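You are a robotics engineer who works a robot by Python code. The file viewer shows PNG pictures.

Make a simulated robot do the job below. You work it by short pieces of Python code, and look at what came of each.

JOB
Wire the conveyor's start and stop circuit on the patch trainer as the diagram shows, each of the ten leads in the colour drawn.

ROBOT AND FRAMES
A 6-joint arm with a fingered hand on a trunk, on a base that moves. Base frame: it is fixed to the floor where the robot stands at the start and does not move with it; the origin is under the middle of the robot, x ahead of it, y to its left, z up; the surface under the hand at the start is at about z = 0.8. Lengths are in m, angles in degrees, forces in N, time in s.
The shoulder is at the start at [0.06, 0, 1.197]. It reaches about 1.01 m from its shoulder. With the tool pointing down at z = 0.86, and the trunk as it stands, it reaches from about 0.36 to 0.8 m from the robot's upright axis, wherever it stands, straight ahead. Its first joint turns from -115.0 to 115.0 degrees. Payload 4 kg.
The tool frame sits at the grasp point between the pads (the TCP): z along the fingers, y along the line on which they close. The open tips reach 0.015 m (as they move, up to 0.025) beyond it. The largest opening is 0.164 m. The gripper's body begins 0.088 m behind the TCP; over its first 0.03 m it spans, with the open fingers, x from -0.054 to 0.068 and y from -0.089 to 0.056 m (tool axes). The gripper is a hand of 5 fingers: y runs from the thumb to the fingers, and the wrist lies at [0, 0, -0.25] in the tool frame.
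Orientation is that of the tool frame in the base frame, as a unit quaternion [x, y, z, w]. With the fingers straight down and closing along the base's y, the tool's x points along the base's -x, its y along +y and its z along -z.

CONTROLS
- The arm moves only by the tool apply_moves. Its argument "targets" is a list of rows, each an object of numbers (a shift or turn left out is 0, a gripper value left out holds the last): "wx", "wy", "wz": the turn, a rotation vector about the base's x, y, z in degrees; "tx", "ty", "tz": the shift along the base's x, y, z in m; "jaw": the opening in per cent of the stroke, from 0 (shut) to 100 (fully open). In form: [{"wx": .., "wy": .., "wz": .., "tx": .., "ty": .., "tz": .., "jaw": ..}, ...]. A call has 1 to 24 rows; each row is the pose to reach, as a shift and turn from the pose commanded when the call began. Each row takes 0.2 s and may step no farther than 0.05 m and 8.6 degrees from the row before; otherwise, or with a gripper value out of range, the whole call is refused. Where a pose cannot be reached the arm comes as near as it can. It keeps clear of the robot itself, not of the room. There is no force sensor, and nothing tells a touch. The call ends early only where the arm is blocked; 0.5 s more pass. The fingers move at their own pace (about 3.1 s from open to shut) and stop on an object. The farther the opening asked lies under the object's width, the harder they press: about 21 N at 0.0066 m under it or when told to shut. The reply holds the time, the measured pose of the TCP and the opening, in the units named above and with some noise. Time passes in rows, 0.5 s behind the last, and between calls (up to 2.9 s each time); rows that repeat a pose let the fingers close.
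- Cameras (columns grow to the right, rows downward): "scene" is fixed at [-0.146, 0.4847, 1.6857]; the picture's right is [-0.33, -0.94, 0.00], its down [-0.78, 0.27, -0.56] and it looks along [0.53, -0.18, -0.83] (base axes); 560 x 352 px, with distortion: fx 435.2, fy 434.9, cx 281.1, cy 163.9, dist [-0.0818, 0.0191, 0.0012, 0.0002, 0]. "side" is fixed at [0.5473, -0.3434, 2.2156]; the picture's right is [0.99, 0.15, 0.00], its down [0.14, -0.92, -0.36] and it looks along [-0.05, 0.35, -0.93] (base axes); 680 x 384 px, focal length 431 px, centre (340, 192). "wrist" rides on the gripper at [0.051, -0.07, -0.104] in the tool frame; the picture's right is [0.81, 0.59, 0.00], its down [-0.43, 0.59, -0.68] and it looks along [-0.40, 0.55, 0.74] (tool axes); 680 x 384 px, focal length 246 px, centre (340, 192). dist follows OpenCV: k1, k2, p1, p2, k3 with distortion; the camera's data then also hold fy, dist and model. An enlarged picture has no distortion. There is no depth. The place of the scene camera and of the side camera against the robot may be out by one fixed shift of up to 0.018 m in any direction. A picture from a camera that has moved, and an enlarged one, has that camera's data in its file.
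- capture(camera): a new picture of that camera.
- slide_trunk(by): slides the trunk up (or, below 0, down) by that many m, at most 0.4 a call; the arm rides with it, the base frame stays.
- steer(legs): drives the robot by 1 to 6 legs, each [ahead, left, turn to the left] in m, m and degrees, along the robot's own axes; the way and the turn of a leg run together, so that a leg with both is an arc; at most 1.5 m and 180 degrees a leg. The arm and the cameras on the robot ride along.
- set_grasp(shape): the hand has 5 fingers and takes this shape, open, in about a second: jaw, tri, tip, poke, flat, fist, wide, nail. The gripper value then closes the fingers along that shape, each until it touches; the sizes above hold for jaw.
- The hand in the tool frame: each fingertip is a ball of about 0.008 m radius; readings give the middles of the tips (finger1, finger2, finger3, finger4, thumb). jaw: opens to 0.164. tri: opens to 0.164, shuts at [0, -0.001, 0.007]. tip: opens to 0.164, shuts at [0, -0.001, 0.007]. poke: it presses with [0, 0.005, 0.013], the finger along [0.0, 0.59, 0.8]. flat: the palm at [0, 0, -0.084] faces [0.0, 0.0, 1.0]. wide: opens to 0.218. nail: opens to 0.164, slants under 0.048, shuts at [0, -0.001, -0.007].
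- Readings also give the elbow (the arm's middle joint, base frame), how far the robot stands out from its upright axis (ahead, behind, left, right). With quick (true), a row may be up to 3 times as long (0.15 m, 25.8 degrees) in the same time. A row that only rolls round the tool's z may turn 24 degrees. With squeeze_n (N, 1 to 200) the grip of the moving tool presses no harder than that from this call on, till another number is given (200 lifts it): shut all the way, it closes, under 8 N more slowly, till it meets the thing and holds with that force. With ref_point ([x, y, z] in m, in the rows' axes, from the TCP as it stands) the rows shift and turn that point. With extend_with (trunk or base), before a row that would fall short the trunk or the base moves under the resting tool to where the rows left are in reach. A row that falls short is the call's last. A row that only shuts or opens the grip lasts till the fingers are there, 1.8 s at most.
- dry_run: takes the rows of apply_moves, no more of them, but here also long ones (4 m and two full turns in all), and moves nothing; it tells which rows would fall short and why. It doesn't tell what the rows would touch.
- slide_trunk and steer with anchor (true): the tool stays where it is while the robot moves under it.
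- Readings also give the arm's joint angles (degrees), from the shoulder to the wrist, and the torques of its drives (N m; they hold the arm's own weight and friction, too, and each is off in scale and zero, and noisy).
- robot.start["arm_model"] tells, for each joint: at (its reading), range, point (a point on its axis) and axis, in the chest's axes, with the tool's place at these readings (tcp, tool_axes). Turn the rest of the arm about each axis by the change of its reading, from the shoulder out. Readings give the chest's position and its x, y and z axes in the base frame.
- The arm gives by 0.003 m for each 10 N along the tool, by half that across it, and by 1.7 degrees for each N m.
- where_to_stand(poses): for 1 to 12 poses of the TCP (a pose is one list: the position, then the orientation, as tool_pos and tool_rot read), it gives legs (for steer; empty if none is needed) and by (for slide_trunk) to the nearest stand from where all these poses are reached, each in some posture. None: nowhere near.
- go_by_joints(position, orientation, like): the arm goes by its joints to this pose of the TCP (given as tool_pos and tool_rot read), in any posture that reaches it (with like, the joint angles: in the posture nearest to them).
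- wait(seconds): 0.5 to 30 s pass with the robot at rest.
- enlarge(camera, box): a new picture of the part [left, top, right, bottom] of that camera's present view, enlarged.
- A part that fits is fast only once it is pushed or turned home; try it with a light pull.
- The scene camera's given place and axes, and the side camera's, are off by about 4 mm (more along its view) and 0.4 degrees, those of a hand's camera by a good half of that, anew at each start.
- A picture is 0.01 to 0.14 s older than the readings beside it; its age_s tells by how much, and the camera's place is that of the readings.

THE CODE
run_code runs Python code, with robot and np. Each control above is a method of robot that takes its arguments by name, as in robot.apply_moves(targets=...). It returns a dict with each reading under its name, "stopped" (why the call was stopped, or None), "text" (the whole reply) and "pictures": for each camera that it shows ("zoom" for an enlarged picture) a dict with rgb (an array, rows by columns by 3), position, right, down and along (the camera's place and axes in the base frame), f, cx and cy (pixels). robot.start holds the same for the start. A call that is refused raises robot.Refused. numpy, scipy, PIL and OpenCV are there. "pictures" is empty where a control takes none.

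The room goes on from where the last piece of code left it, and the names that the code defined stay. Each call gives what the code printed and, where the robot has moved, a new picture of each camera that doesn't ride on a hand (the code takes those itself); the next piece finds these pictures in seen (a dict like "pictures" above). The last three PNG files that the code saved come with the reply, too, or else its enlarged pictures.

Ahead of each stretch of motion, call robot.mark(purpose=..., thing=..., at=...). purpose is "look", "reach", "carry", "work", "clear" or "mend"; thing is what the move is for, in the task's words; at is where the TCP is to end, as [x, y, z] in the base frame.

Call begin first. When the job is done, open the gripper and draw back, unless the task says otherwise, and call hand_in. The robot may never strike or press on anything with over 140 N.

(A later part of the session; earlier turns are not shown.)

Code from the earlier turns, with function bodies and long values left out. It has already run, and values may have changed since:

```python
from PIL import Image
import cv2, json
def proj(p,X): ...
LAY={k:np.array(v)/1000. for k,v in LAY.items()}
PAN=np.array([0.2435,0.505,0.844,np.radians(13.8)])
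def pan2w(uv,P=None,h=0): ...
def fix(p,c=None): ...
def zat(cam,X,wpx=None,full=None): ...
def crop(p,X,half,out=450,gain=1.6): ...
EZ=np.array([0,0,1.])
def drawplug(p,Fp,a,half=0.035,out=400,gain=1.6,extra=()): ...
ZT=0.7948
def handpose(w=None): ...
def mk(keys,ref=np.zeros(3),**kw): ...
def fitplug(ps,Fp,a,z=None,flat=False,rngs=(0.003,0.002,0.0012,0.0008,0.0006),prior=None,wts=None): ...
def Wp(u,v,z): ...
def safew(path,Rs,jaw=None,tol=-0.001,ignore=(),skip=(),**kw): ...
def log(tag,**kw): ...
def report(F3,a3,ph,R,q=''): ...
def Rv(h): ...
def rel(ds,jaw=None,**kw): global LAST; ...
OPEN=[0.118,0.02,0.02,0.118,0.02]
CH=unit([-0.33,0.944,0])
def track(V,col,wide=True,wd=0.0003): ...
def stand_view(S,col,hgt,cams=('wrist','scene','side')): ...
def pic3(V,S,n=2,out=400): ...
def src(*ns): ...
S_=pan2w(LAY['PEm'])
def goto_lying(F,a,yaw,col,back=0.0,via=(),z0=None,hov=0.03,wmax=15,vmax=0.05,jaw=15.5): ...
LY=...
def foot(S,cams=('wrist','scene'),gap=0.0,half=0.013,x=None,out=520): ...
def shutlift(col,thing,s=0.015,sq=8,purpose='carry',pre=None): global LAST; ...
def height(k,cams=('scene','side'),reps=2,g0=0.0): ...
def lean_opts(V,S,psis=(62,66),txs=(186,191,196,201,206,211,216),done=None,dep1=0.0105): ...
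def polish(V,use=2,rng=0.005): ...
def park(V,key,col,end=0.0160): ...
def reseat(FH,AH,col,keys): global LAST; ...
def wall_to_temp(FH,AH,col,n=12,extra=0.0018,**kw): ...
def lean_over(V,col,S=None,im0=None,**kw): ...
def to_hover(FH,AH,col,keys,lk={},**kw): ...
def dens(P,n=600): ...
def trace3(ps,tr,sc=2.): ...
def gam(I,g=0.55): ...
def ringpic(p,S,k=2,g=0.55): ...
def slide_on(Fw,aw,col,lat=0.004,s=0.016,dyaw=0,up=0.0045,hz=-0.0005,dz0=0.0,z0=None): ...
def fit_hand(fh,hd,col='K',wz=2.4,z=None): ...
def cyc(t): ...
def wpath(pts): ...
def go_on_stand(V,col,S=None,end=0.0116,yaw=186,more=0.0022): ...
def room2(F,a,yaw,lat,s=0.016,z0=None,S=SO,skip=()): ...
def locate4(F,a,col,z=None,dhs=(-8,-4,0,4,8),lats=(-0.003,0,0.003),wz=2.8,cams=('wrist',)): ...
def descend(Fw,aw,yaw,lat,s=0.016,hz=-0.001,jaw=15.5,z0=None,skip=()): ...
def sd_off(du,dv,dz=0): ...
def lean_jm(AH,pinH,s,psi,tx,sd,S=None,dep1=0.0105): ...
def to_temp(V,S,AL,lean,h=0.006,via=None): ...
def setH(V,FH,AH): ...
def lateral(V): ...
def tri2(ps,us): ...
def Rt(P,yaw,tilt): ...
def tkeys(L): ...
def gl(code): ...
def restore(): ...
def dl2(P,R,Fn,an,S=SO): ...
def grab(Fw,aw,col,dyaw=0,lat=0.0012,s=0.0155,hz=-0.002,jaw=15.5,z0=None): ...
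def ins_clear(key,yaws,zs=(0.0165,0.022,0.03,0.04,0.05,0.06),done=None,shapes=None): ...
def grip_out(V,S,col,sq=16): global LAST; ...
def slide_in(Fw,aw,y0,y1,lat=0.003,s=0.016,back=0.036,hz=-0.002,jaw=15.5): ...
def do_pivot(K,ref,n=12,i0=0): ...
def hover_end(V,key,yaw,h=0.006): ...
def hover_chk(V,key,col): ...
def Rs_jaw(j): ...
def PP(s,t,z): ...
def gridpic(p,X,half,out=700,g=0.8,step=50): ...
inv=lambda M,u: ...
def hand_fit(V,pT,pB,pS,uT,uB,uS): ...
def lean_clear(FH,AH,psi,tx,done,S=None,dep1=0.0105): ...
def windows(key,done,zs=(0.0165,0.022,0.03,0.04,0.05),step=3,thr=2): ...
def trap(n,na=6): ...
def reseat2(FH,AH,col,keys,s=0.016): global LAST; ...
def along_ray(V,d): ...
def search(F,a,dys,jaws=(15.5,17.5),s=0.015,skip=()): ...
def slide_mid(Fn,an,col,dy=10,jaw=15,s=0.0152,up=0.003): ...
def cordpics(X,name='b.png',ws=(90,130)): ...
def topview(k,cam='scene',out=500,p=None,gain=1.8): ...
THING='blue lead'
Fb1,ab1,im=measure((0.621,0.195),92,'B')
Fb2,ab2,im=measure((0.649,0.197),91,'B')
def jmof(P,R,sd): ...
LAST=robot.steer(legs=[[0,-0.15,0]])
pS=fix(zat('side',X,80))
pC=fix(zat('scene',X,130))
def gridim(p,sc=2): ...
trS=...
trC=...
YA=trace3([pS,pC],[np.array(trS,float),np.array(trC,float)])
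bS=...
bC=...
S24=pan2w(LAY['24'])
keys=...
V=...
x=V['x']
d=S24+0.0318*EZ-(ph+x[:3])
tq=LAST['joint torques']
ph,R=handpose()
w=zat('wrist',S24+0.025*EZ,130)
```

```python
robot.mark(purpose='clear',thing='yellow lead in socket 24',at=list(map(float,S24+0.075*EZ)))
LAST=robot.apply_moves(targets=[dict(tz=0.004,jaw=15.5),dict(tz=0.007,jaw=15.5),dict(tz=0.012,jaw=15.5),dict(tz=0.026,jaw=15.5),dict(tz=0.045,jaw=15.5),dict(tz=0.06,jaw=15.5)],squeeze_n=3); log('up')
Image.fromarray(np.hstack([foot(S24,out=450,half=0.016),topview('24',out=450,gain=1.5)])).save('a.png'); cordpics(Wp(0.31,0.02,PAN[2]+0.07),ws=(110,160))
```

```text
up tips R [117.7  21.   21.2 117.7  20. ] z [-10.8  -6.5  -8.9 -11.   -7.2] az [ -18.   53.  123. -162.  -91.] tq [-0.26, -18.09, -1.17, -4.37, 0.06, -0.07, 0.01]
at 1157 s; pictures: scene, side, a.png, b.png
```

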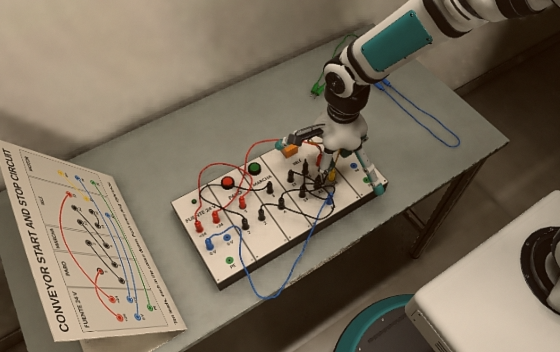

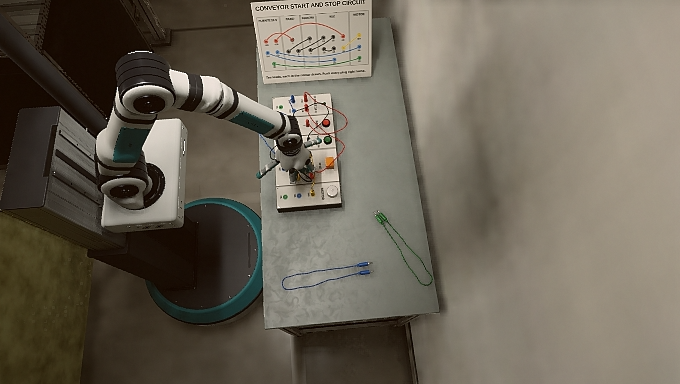

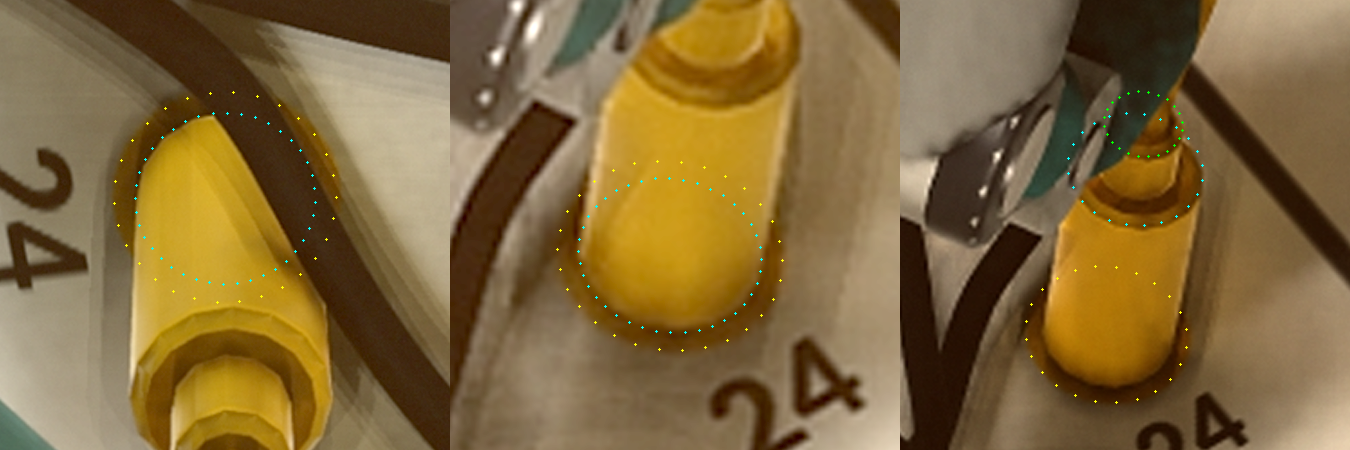

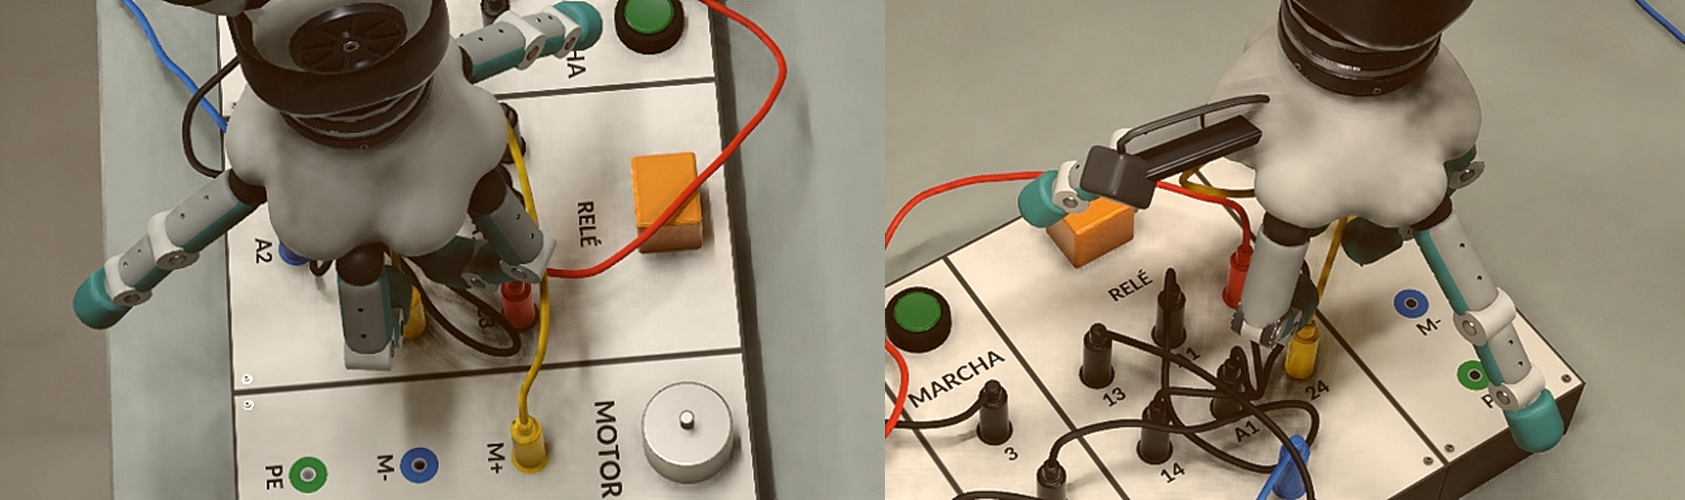

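```python
o=goto_lying(Fb2,ab2,99,'B',back=0.036,via=[(0.313,0.002,PAN[2]+0.135,118),(0.335,0.004,PAN[2]+0.18,118),(0.45,0.05,PAN[2]+0.18,112),(0.585,0.125,PAN[2]+0.10,103)])
Fw,aw=o
Fw,aw=locate4(Fw,aw,'B')
Ft,at=locate4(Fb1,ab1,'B')
for k in ('M+','24'): print(k,height(k))
Image.fromarray(np.hstack([topview(k,'scene',gain=1.4) for k in ('M+','24')])).save('b.png')
Image.fromarray(gam(zat('wrist',Fw-0.03*aw,300)['rgb'],0.8)).save('c.png')
```

```text
rows 14 joint margin 25 chest 0.185 step 8 min q5 34 end [23. 61. 74.  0. 45. 58.] {'table': 28}
t 1161.0 err mm [ 0.8 -1.6  3.2] deg 0.40 width 0.0252 q [22.7, 59.8, 0.0, 74.3, -0.2, 46.0, 58.5]
wrist [0.6496 0.2135] heading 92 (51, 52) axial 0.0 (8.3) against the start value, mm [1.  1.8 0. ]
[0.6496 0.2135] heading 92 (52, 52) 8.2 in hand [52.6  6.5 27.3] [ 0.99  0.11 -0.  ]
[0.6219 0.2115] heading 94 (43, 43) 8.0 in hand [ 54.8 -21.1  27.3] [ 1.    0.08 -0.  ]
M+ (np.float64(0.159489975010518), array([-0.943 , -0.2382]), [[14, 7, 8, 8], [17, 10, 8, 7]], 0.11992938732945232)
24 (np.float64(-0.9617597207786538), array([ 0.3739, -0.2752]), [[17, 5, 7, 7], [17, 6, 8, 6]], 0.18354546241648362)
at 1161 s; pictures: scene, side, a.png, b.png, c.png
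```

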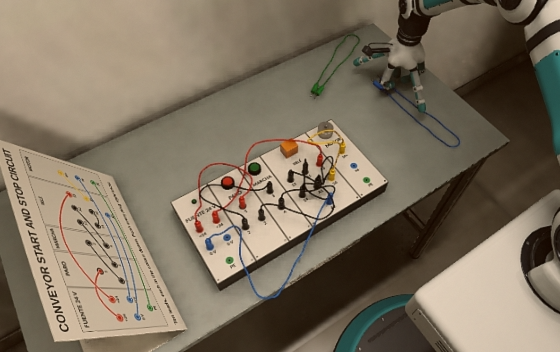

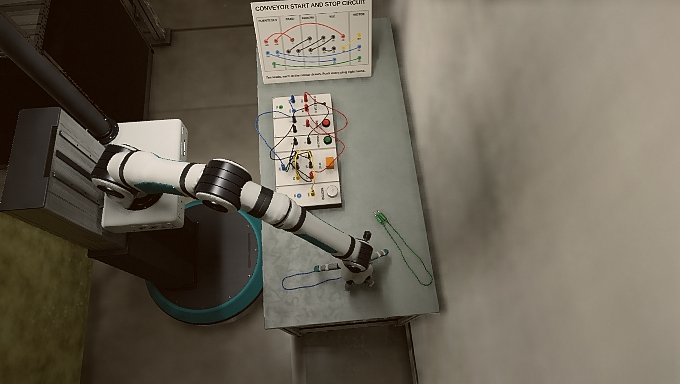

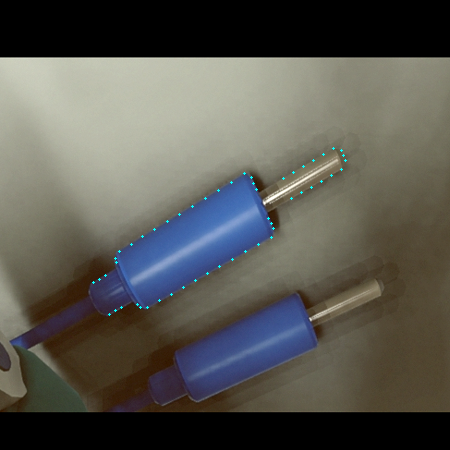

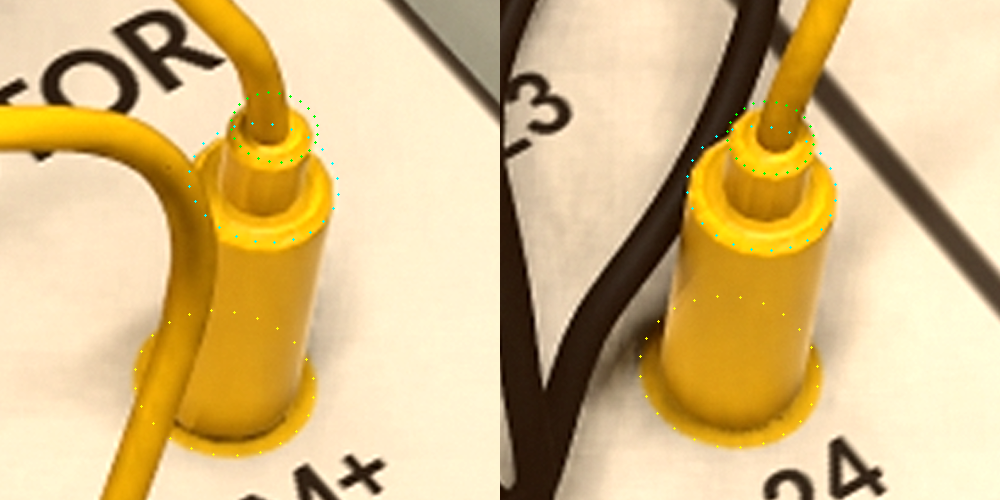

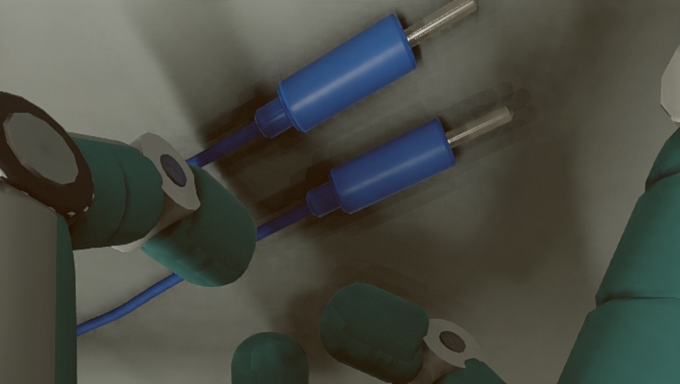

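```python
if slide_in(Fw,aw,99,91,lat=0.0025,hz=-0.0012):
    Fn,an=locate4(Fw,aw,'B',dhs=(-6,0,6))
    Image.fromarray(gam(zat('wrist',Fw-0.015*aw,260)['rgb'],0.7)).save('b.png'); cordpics(Wp(0.63,0.14,ZT),'c.png',ws=(130,130))
```

```text
rows 9 joint margin 32 chest 0.333 step 4 min q5 44 end [22. 70. 61.  0. 49. 67.] {'table': -6}
t 1163.1 err mm [1.1 2.  1. ] deg 0.17 width 0.0267 q [21.6, 69.6, 0.0, 60.7, 0.1, 49.7, 67.0]
hand over surface -0.2 [1.3 2.1 1. ] torques [-27.29, -0.89, -5.96] [-24.46, -1.49, -5.36]
[0.6466 0.2139] heading 92 (49, 50) 8.3 in hand [14.6 -4.  -6.7] [ 1.   -0.02  0.  ]
at 1163 s; pictures: scene, side, a.png, b.png, c.png
```

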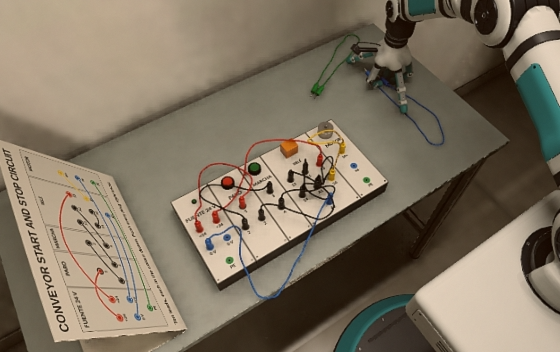

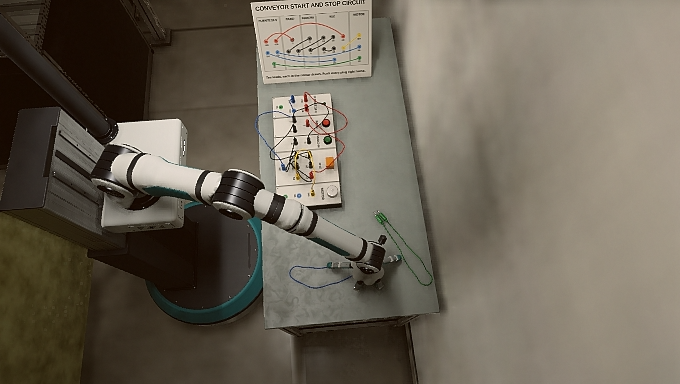

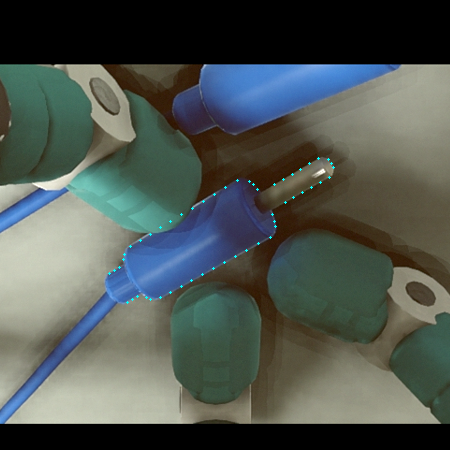

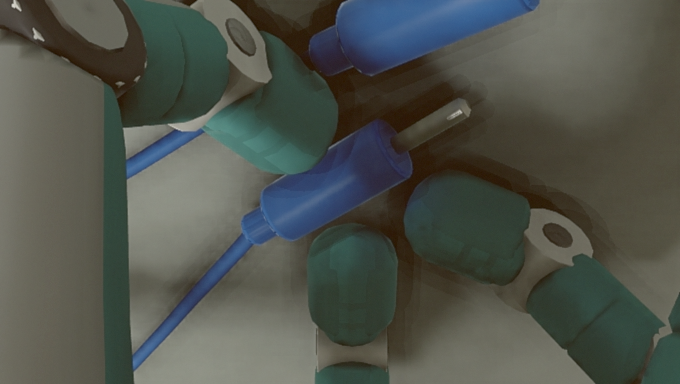

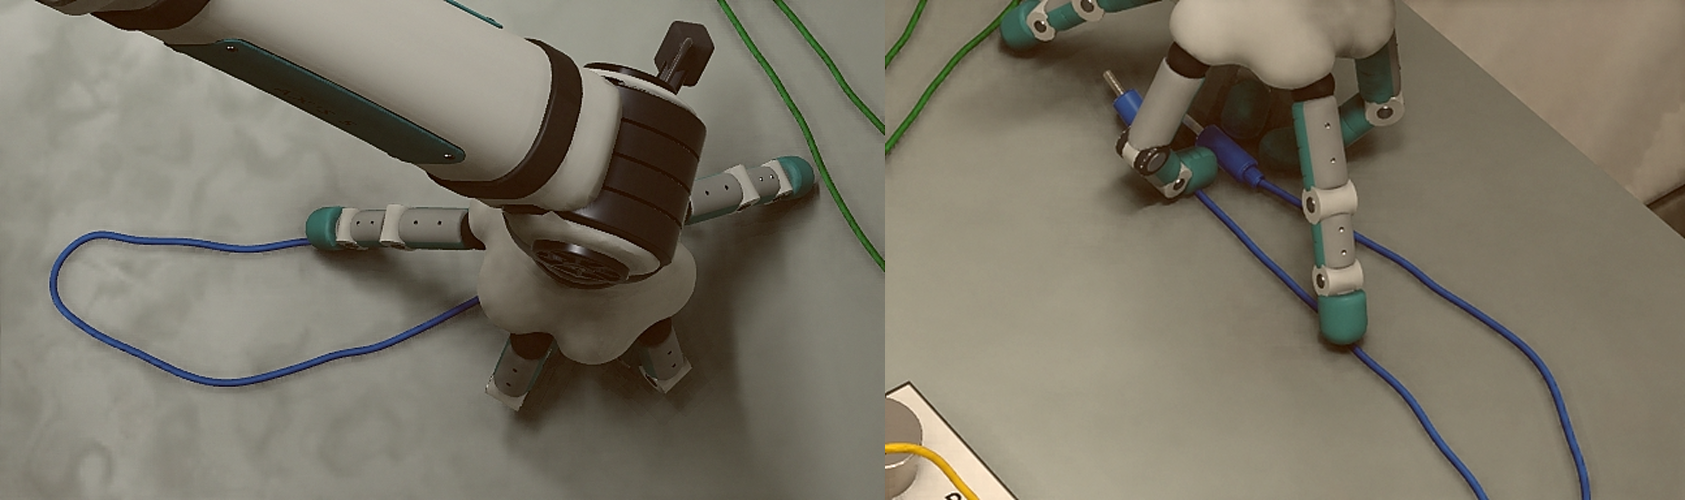

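```python
FH,AH,im=shutlift('B',THING,0.0150); Image.fromarray(gam(im,0.8)).save('a.png'); cordpics(Wp(0.63,0.14,ZT),'c.png',ws=(150,150))
```

```text
shut 0.0141 1163.9
lifted tips R [99.2 12.9 13.7 99.8 13. ] z [ 3.4 -8.5 -9.   2.  -8.3] az [ -18.   60.  126. -162.  -88.] tq [0.0, -28.54, -0.77, -7.03, 0.11, 0.08, 0.07]
0.0108
front [16.8 -1.5 -5.6] axis [ 0.998 -0.062 -0.007] psi -0 (43, 45) ['T s=15.6 d=12.8', 'f2 s=11.0 d=12.4', 'f3 s=25.6 d=11.6'] off chord 3.2 | tip [0.6491 0.2313] -15.7 over panel tilt 90.4
at 1165 s; pictures: scene, side, a.png, c.png
```

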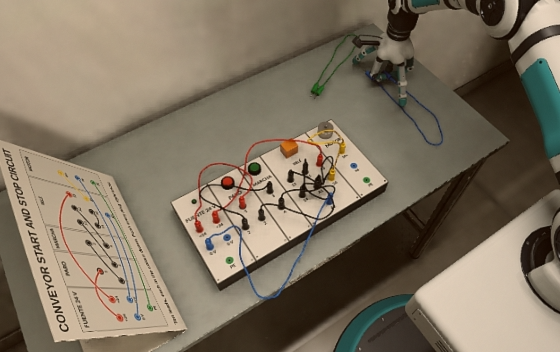

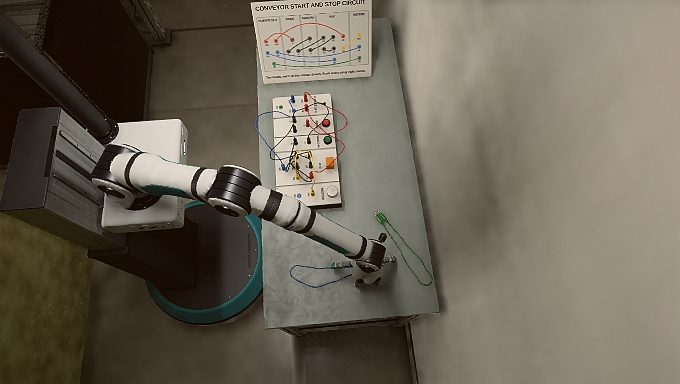

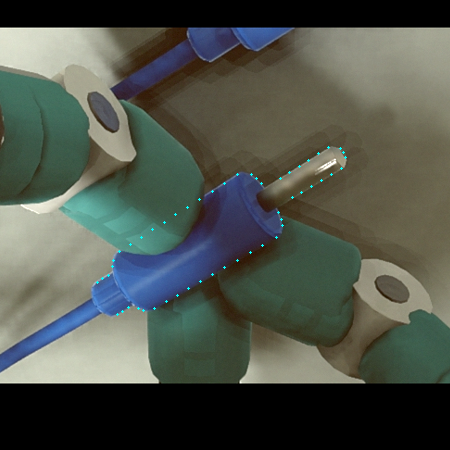

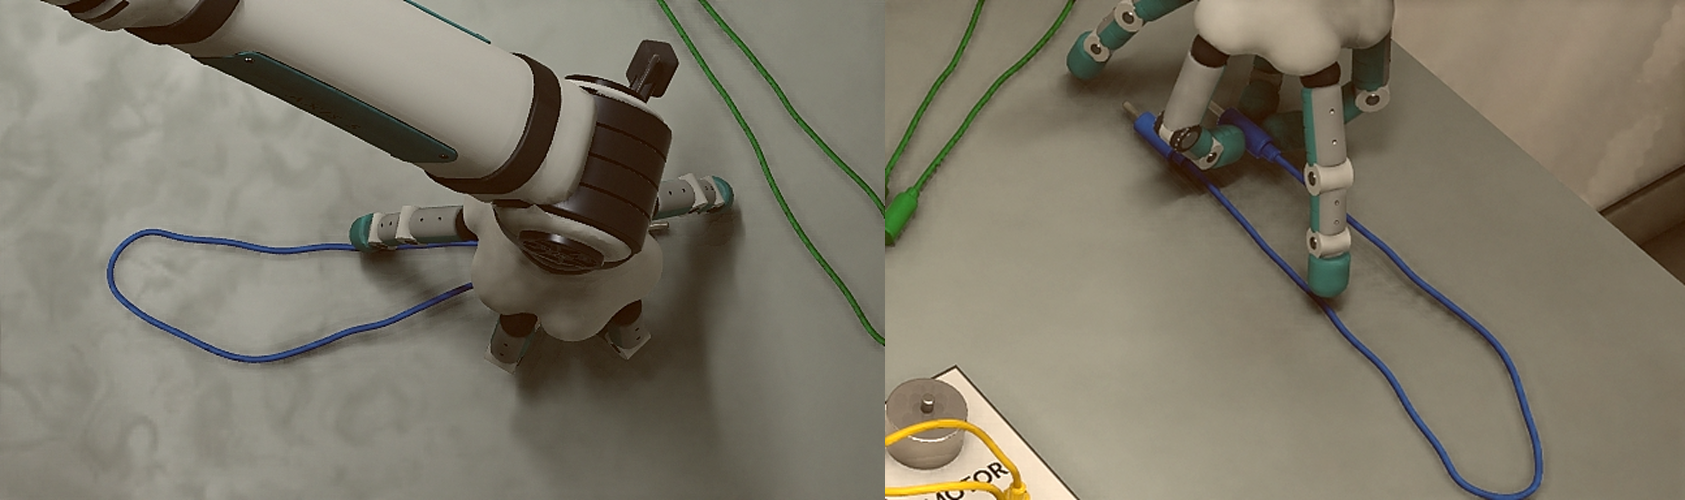

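```python
del LY['Bb2']
V=to_hover(FH,AH,'B',[(0.643,0.145,ZT+0.095,103,0),(0.605,0.055,ZT+0.16,135,0),(0.548,-0.028,ZT+0.145,168,4),(0.497,-0.062,0.875,182,11)],lk=dict(txs=(205,211,217,223)))
cordpics(Wp(0.55,0.03,ZT),'c.png',ws=(190,190))
```

```text
rows 17 joint margin 13 chest 0.149 step 24 min q5 18 end [ -3.  35. 133. -57.  19.  58.] {'panel': 6, 'table': 2}
t 1169.2 err mm [ 0.9  2.7 -0. ] deg 0.18 width 0.0106 q [-2.9, 33.8, 0.0, 133.4, -55.3, 19.6, 56.4]
front [16.3 -1.  -5.3] axis [ 0.999 -0.054  0.001] psi 0 (37, 39) ['T s=15.3 d=13.2', 'f2 s=10.5 d=12.0', 'f3 s=23.7 d=10.4'] off chord 2.4 | tip [ 0.4201 -0.0691] -8.6 over panel tilt 73.9
no sockets seen
tip [ 0.4201 -0.0691] 8.6 under the top
rows 9 joint margin 13 chest 0.150 step 6 min q5 16 end [  1.  30. 134. -22.  16.  21.] {'panel': 2, 'table': 2}
t 1172.3 err mm [-0.4 -3.1  0.8] deg 0.30 width 0.0094 q [1.1, 29.1, 0.0, 134.4, -21.9, 16.5, 19.9]
wrist tied to ['PEm'] shift [-0.9 -0.9 -0.9] [-0.01  0.02 -0.01] rms 0.0
front [ 9.4 -2.5  6.4] axis [ 0.767 -0.045  0.64 ] psi 40 (18, 21) ['T s=16.3 d=11.6', 'f2 s=12.8 d=13.9', 'f3 s=23.7 d=13.0'] off chord 2.6 | tip [ 0.4158 -0.0716] -6.0 over panel tilt 44.0
-0.5 psi 62 tool x 205 jm 7 {'panel': 9, 'table': 0}
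-0.6 psi 62 tool x 211 jm 5 {'panel': 9, 'table': 0}
no room
at 1172 s; pictures: scene, side, b.png, a.png, c.png
```

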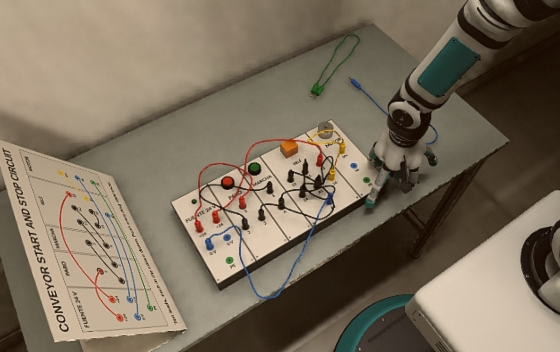

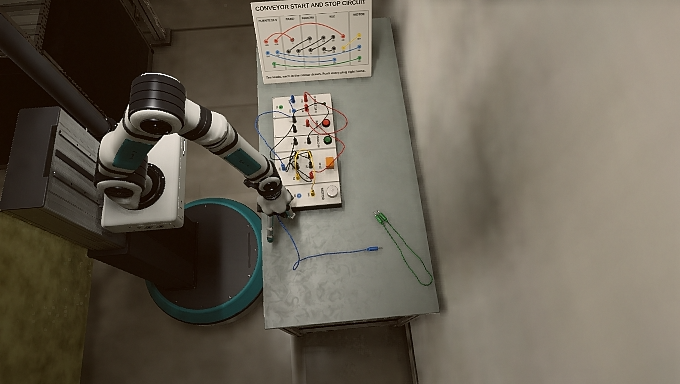

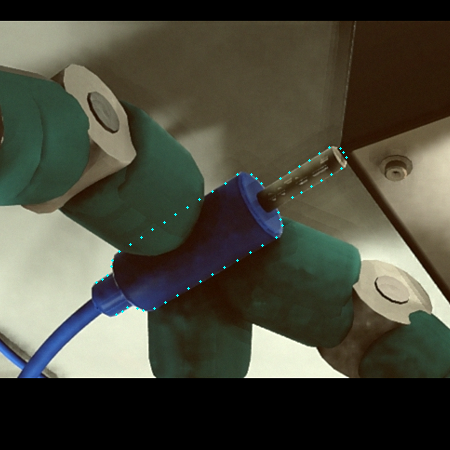

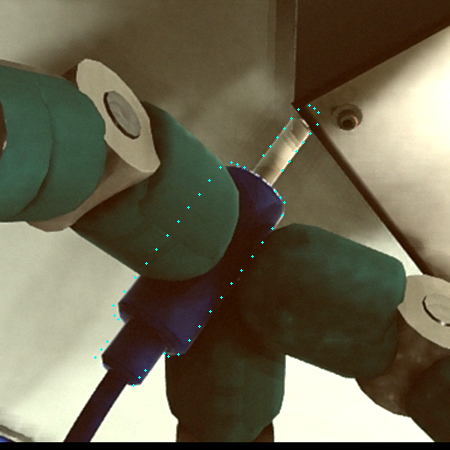

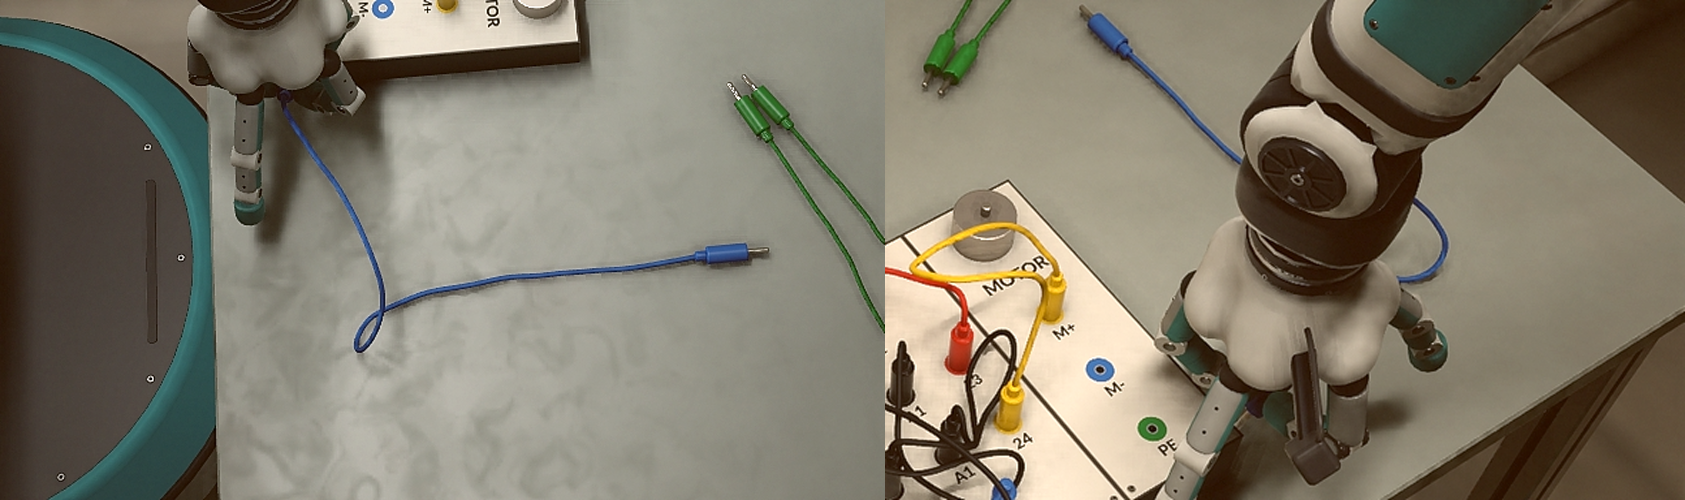

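```python
print(V['FH'],V['AH'],V['AH']@CH)
V1=polish(V,use=1); V2=track(V,'B'); V3=polish(V,use=2)
Image.fromarray(np.hstack([gam(drawplug(v['L'][0],v['F'],v['a'],0.036,600,2.5),0.6) for v in (V1,V2,V3)])).save('a.png')
Image.fromarray(np.hstack([gam(drawplug(v['L'][1],v['F'],v['a'],0.036,500,2.5),0.6) for v in (V,V1,V3)])).save('b.png')
for x in lean_opts(V,S_,psis=(58,62,66,69),txs=(197,205,211,217,225)): print('%.1f psi %d tool x %d jm %.0f'%(x[0],x[1],x[2],x[4]),x[5])
```

```text
[ 0.0094 -0.0025  0.0064] [ 0.7672 -0.0451  0.6398] -0.29579343810775016
front [ 9.2 -2.   7.2] axis [ 0.775 -0.059  0.63 ] psi 39 ((17, 21), 'axial -0.2 (2.9)') ['T s=16.4 d=12.7', 'f2 s=13.1 d=14.0', 'f3 s=24.2 d=12.1'] off chord 3.4 | tip [ 0.416  -0.0713] -6.6 over panel tilt 44.7
wrist tied to ['PEm'] shift [-0.9 -1.  -0.9] [-0.01  0.02 -0.01] rms 0.0
front [ 8.9 -2.2  6.3] axis [ 0.743 -0.034  0.668] psi 42 (22, 23) ['T s=16.2 d=11.5', 'f2 s=12.6 d=13.6', 'f3 s=23.1 d=13.0'] off chord 2.2 | tip [ 0.4167 -0.0711] -6.3 over panel tilt 41.9
front [ 9.  -2.   7.2] axis [ 0.758 -0.04   0.652] psi 41 ((22, 25), 'axial -0.2 (2.9)') ['T s=16.6 d=12.3', 'f2 s=13.1 d=14.0', 'f3 s=23.8 d=12.5'] off chord 3.0 | tip [ 0.4164 -0.0709] -6.9 over panel tilt 43.1
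4.5 psi 69 tool x 205 jm 5 {'panel': 10, 'table': 8}
4.4 psi 69 tool x 211 jm 4 {'panel': 10, 'table': 8}
4.3 psi 69 tool x 217 jm 3 {'panel': 10, 'table': 8}
4.1 psi 69 tool x 197 jm 7 {'panel': 6, 'table': 8, '24': 10}
3.3 psi 66 tool x 197 jm 8 {'panel': 5, 'table': 4, '24': 9}
3.3 psi 66 tool x 205 jm 6 {'panel': 10, 'table': 4}
3.2 psi 66 tool x 211 jm 4 {'panel': 10, 'table': 4}
3.0 psi 66 tool x 217 jm 3 {'panel': 10, 'table': 4}
2.9 psi 69 tool x 225 jm 2 {'panel': 10, 'table': 8}
0.9 psi 66 tool x 225 jm 2 {'panel': 10, 'table': 4}
-0.5 psi 62 tool x 197 jm 9 {'panel': 5, 'table': 0, '24': 7}
-0.5 psi 62 tool x 205 jm 7 {'panel': 9, 'table': 0}
-0.6 psi 62 tool x 211 jm 5 {'panel': 9, 'table': 0}
-0.7 psi 62 tool x 217 jm 3 {'panel': 9, 'table': 0}
-3.4 psi 62 tool x 225 jm 1 {'panel': 9, 'table': 0}
-4.9 psi 58 tool x 197 jm 11 {'panel': 4, 'table': -6, '24': 5}
-4.9 psi 58 tool x 205 jm 8 {'panel': 8, 'table': -6, '24': 14}
-5.0 psi 58 tool x 211 jm 6 {'panel': 8, 'table': -6}
-5.1 psi 58 tool x 217 jm 4 {'panel': 8, 'table': -6}
-7.8 psi 58 tool x 225 jm 1 {'panel': 8, 'table': -6}
at 1172 s; pictures: a.png, b.png
```

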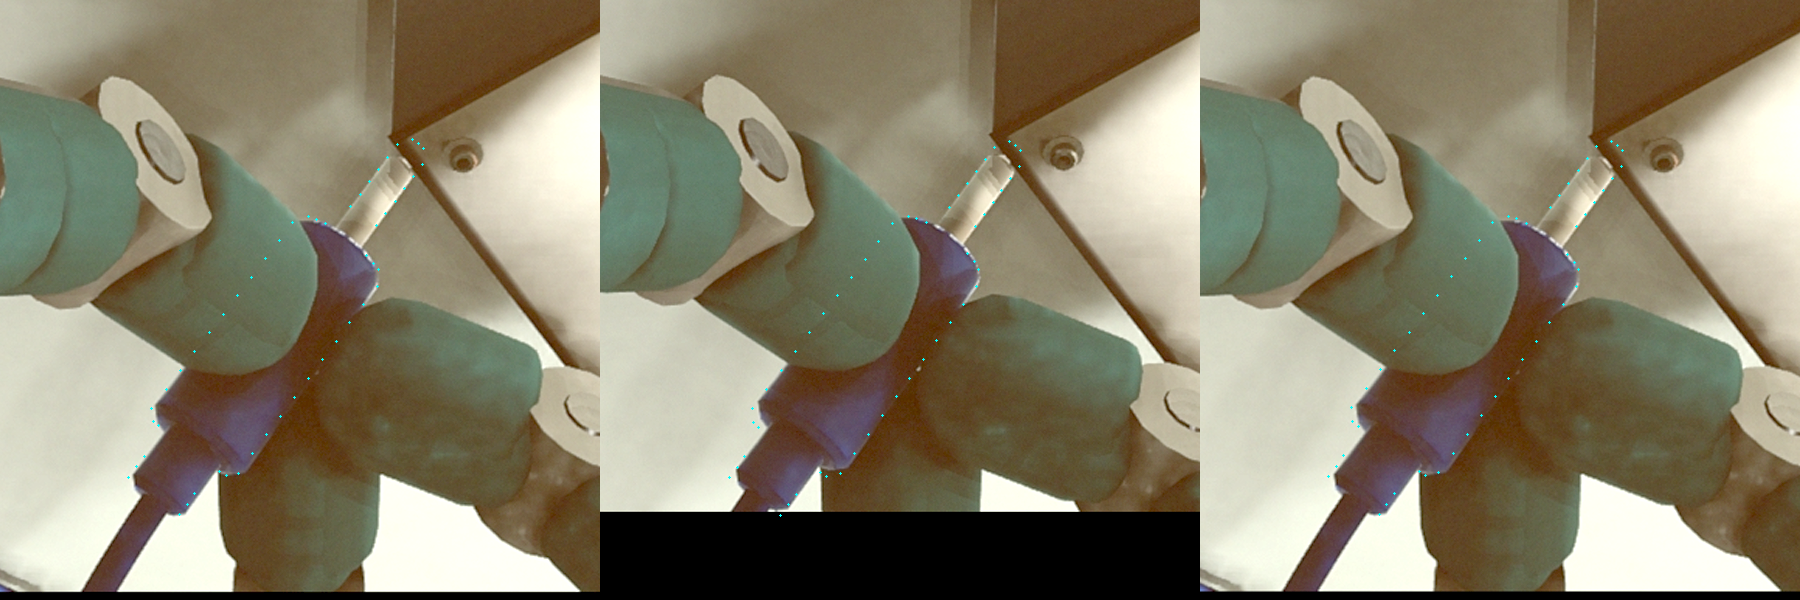

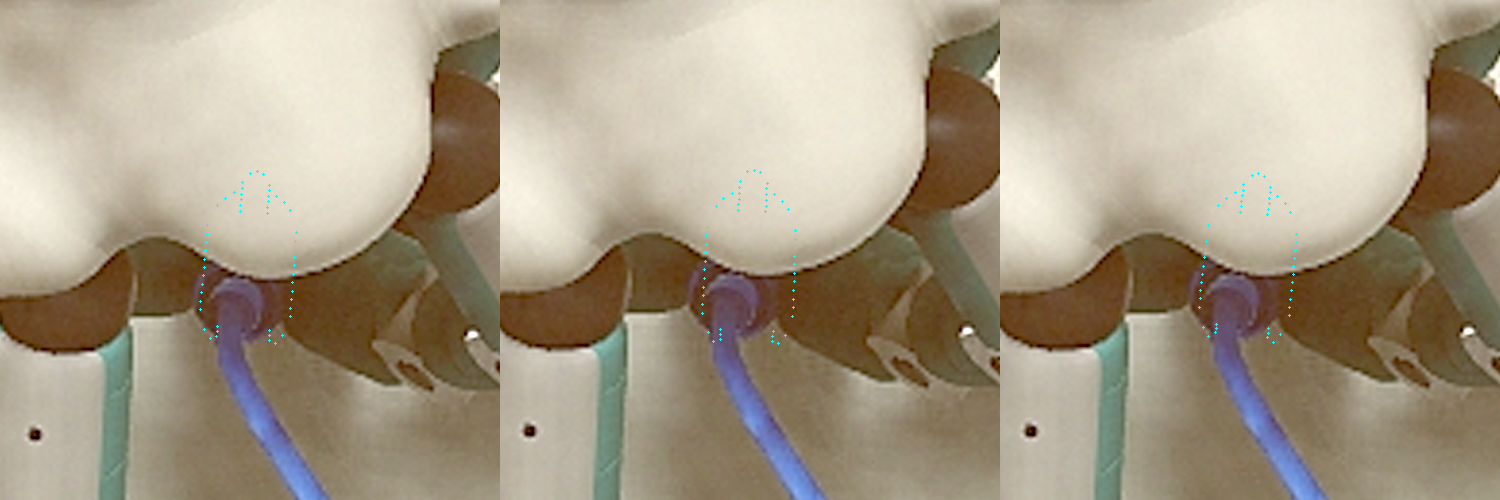

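```python
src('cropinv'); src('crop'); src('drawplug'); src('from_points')
pW=V2['L'][0]; pW0=V['L'][0]; pSd=V['L'][1]
B0=V['F']-0.038*V['a']
i1,M1=crop(pW0,V['F']-0.012*V['a'],0.036,800,2.5); i2,M2=crop(pSd,B0,0.016,800,2.5)
def gr(im):
    im=np.ascontiguousarray(gam(im,0.6))
    for x in range(0,800,100):
        cv2.putText(im,str(x),(x+2,12),0,0.4,(255,0,0),1); cv2.putText(im,str(x),(2,x+12),0,0.4,(255,0,0),1)
        for y in range(0,800,100): cv2.circle(im,(x,y),2,(255,255,0),-1)
    return im
Image.fromarray(np.hstack([gr(i1),gr(i2)])).save('a.png')
```

```text
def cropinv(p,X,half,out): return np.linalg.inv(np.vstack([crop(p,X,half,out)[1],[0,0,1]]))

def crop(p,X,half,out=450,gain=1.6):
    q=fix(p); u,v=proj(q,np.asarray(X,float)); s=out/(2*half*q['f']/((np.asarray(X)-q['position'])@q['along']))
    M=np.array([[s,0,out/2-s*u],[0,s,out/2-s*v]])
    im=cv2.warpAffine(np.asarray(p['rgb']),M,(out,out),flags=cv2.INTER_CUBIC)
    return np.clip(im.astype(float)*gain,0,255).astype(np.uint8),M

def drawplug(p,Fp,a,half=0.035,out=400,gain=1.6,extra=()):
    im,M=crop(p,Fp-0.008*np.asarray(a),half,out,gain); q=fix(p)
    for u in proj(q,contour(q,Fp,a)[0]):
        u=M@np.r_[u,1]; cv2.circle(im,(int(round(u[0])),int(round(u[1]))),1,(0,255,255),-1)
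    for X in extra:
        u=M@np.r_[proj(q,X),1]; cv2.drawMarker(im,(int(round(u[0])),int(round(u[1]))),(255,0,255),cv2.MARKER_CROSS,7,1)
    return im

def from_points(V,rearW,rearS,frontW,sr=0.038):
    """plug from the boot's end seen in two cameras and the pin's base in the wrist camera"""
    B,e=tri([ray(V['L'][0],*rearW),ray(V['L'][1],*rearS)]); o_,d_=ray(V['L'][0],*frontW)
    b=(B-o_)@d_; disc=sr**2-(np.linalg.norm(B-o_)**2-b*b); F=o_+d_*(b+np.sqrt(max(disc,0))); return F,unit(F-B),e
at 1172 s; pictures: a.png
```

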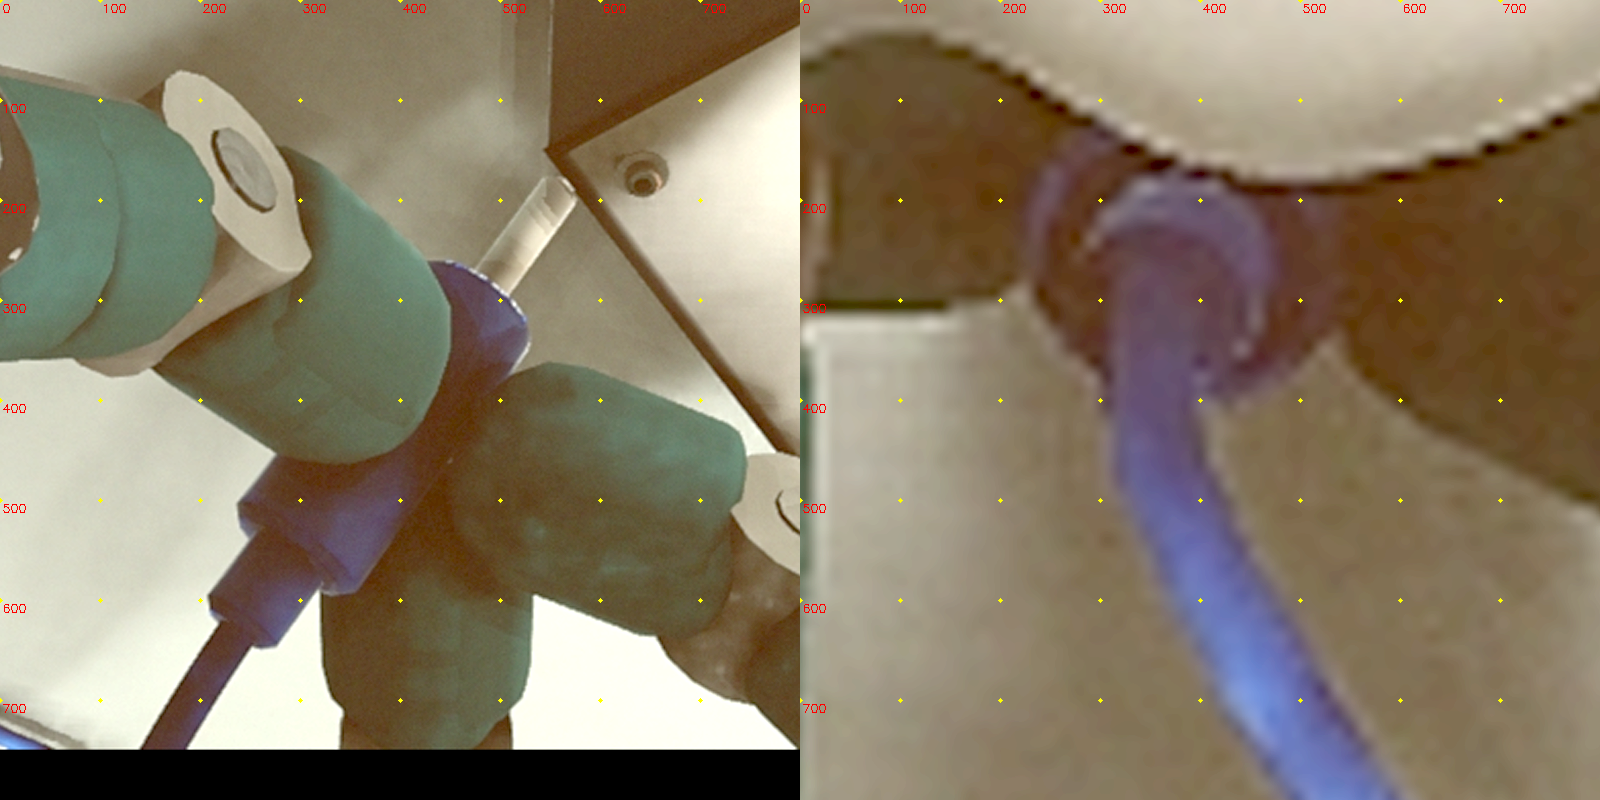

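```python
iv=lambda M,u:(np.linalg.inv(np.vstack([M,[0,0,1]]))@np.r_[u,1])[:2]
pWf=fix(pW0) if 'fixed' not in pW0 else pW0
print([k for k in pW0 if k!='rgb']); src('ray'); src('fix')
uB=iv(M1,(244,620)); uS=iv(M2,(374,275)); uT=iv(M1,(566,183))
```

```text
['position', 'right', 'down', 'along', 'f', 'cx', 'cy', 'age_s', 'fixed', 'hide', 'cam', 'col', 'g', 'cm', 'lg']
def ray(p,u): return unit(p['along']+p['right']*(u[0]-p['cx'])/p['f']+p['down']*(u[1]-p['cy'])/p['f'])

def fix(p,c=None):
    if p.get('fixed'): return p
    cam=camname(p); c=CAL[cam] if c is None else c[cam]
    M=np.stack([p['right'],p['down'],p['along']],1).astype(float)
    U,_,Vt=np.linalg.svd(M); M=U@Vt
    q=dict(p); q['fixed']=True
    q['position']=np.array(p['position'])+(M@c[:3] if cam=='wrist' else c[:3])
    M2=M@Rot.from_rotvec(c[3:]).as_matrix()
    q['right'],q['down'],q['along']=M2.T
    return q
at 1172 s; pictures: none, as the robot has not moved
```

```python
Vh=hand_fit(V,pW0,pW0,pSd,uT,uB,uS); print('c',Vh['AH']@CH)
B=tri2([pW0,pSd],[uB,uS]); print('miss',[np.round(proj(p,B)-u,1) for p,u in ((pW0,uB),(pSd,uS))])
F0,a0_=Vh['F'],Vh['a']
pr_=lambda f,b:np.r_[(f-0.038*b-B)/0.0006]
F,a,q=fitplug(V['L'][:1],F0,a0_,rngs=(0.0012,0.0008,0.0005),prior=pr_); Vg=dict(V); Vg.update(F=F,a=a,q=q); Vg['FH'],Vg['AH']=report(F,a,V['ph'],V['R'],q); print('c',Vg['AH']@CH)
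Image.fromarray(np.vstack([np.hstack([gam(drawplug(v['L'][i],v['F'],v['a'],0.036,600,2.5),0.6) for v in (Vh,Vg)]) for i in (0,1)])).save('a.png')
```

```text
front [ 7.9  0.3 10.1] axis [0.615 0.058 0.786] psi 52 (18, 21) ['T s=20.2 d=12.3', 'f2 s=15.5 d=13.4', 'f3 s=23.7 d=12.8'] off chord 1.7 | tip [ 0.4204 -0.067 ] -11.5 over panel tilt 32.2
c -0.14786403481969318
miss [array([3.4, 1.1]), array([-0.9,  0.8])]
front [ 6.7  0.6 10.4] axis [0.601 0.083 0.795] psi 53 (25, 26) ['T s=20.1 d=12.5', 'f2 s=15.1 d=14.2', 'f3 s=23.0 d=12.9'] off chord 2.5 | tip [ 0.4219 -0.0663] -11.8 over panel tilt 31.4
c -0.11975022606204769
at 1172 s; pictures: a.png
```

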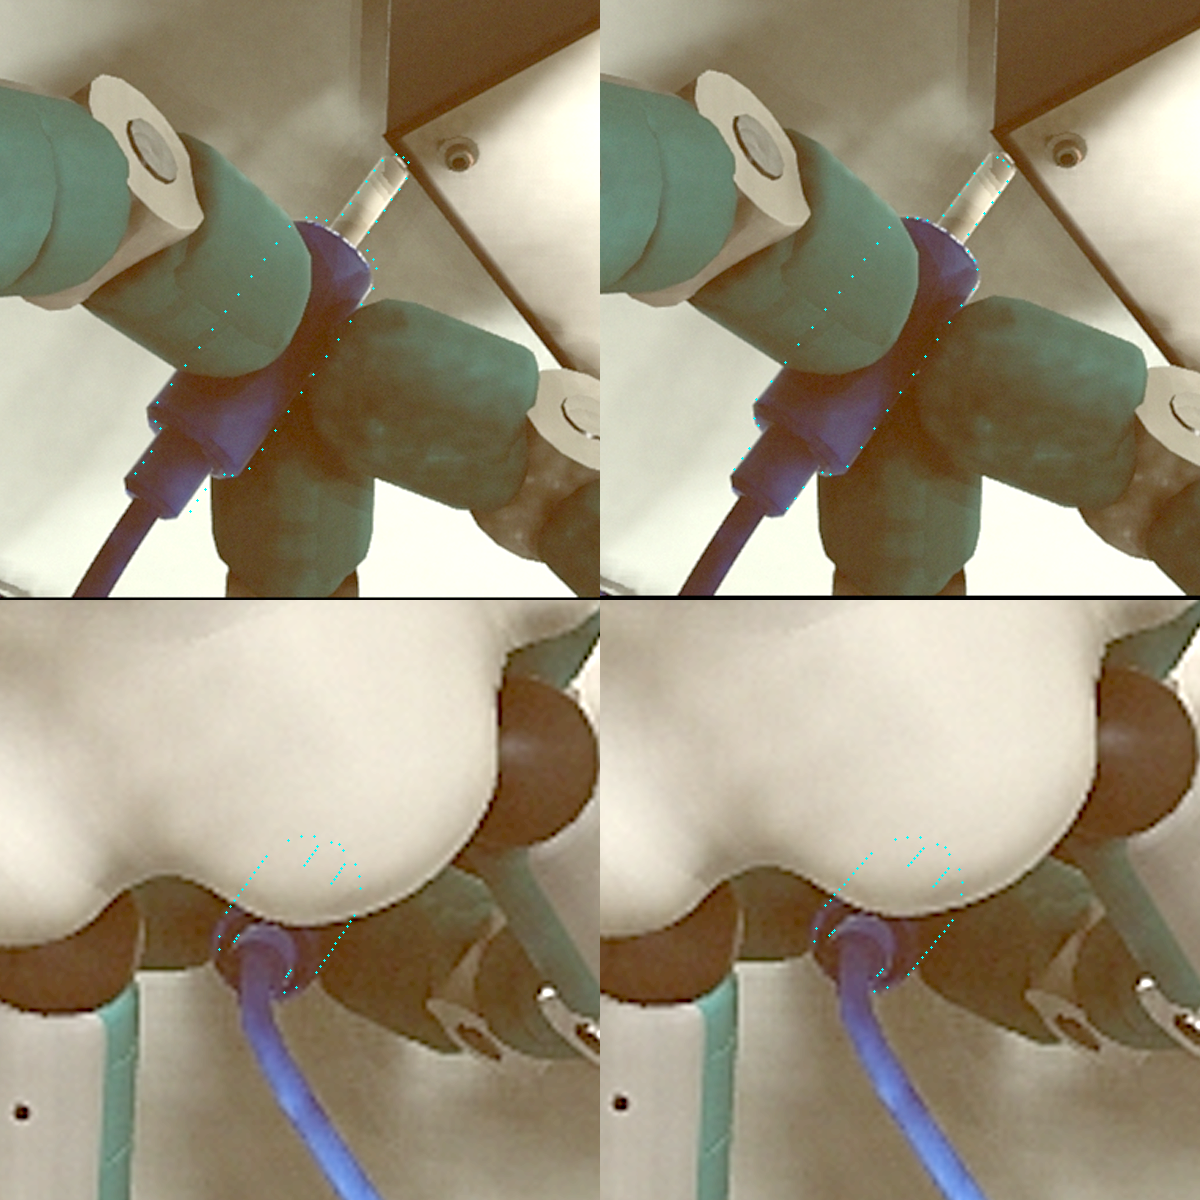

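```python
V=lean_over(Vg,'B',psis=(62,66,69),txs=(199,205,211,217))
Vt=track(V,'B'); Image.fromarray(np.hstack([gam(drawplug(v['L'][i],v['F'],v['a'],0.036,450,2.0,extra=[S_]),0.7) for v in (V,Vt) for i in range(min(2,len(v['L'])))])).save('b.png')
```

```text
5.9 psi 62 tool x 205 jm 14 {'panel': 8, 'table': 9, '24': 7}
5.8 psi 62 tool x 211 jm 12 {'panel': 8, 'table': 9, '24': 14}
rows 10 joint margin 11 chest 0.138 step 11 min q5 17 end [-23.  32. 132. -62.  33.  56.] {'panel': 10, 'table': 25, '24': 15}
t 1174.9 err mm [-0.5  1.3  1.9] deg 0.33 width 0.0092 q [-22.7, 30.9, 0.0, 133.1, -61.3, 33.4, 55.2]
wrist tied to ['PEm'] shift [-0.8  0.1 -1. ] [ 0.    0.02 -0.  ] rms 0.0
front [ 7.2  0.5 10.4] axis [0.606 0.071 0.792] psi 52 (34, 34) ['T s=20.2 d=12.5', 'f2 s=15.4 d=13.9', 'f3 s=22.0 d=12.4'] off chord 2.7 | tip [ 0.3727 -0.0544] 6.0 over panel tilt 8.6
front [ 8.1 -0.6  9.1] axis [0.627 0.053 0.777] psi 51 ((46, 54), 'axial -0.2 (6.6)') ['T s=19.4 d=11.4', 'f2 s=14.8 d=13.6', 'f3 s=21.7 d=13.2'] off chord 1.8 | tip [ 0.3715 -0.0564] 6.9 over panel tilt 9.9
wrist tied to ['PEm'] shift [-0.8  0.1 -1. ] [ 0.    0.02 -0.  ] rms 0.0
front [ 8.1 -0.5  9.3] axis [0.637 0.048 0.77 ] psi 50 (34, 36) ['T s=19.4 d=11.8', 'f2 s=14.8 d=13.7', 'f3 s=21.9 d=12.9'] off chord 2.2 | tip [ 0.3714 -0.0564] 6.8 over panel tilt 10.7
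at 1175 s; pictures: scene, side, a.png, b.png
```

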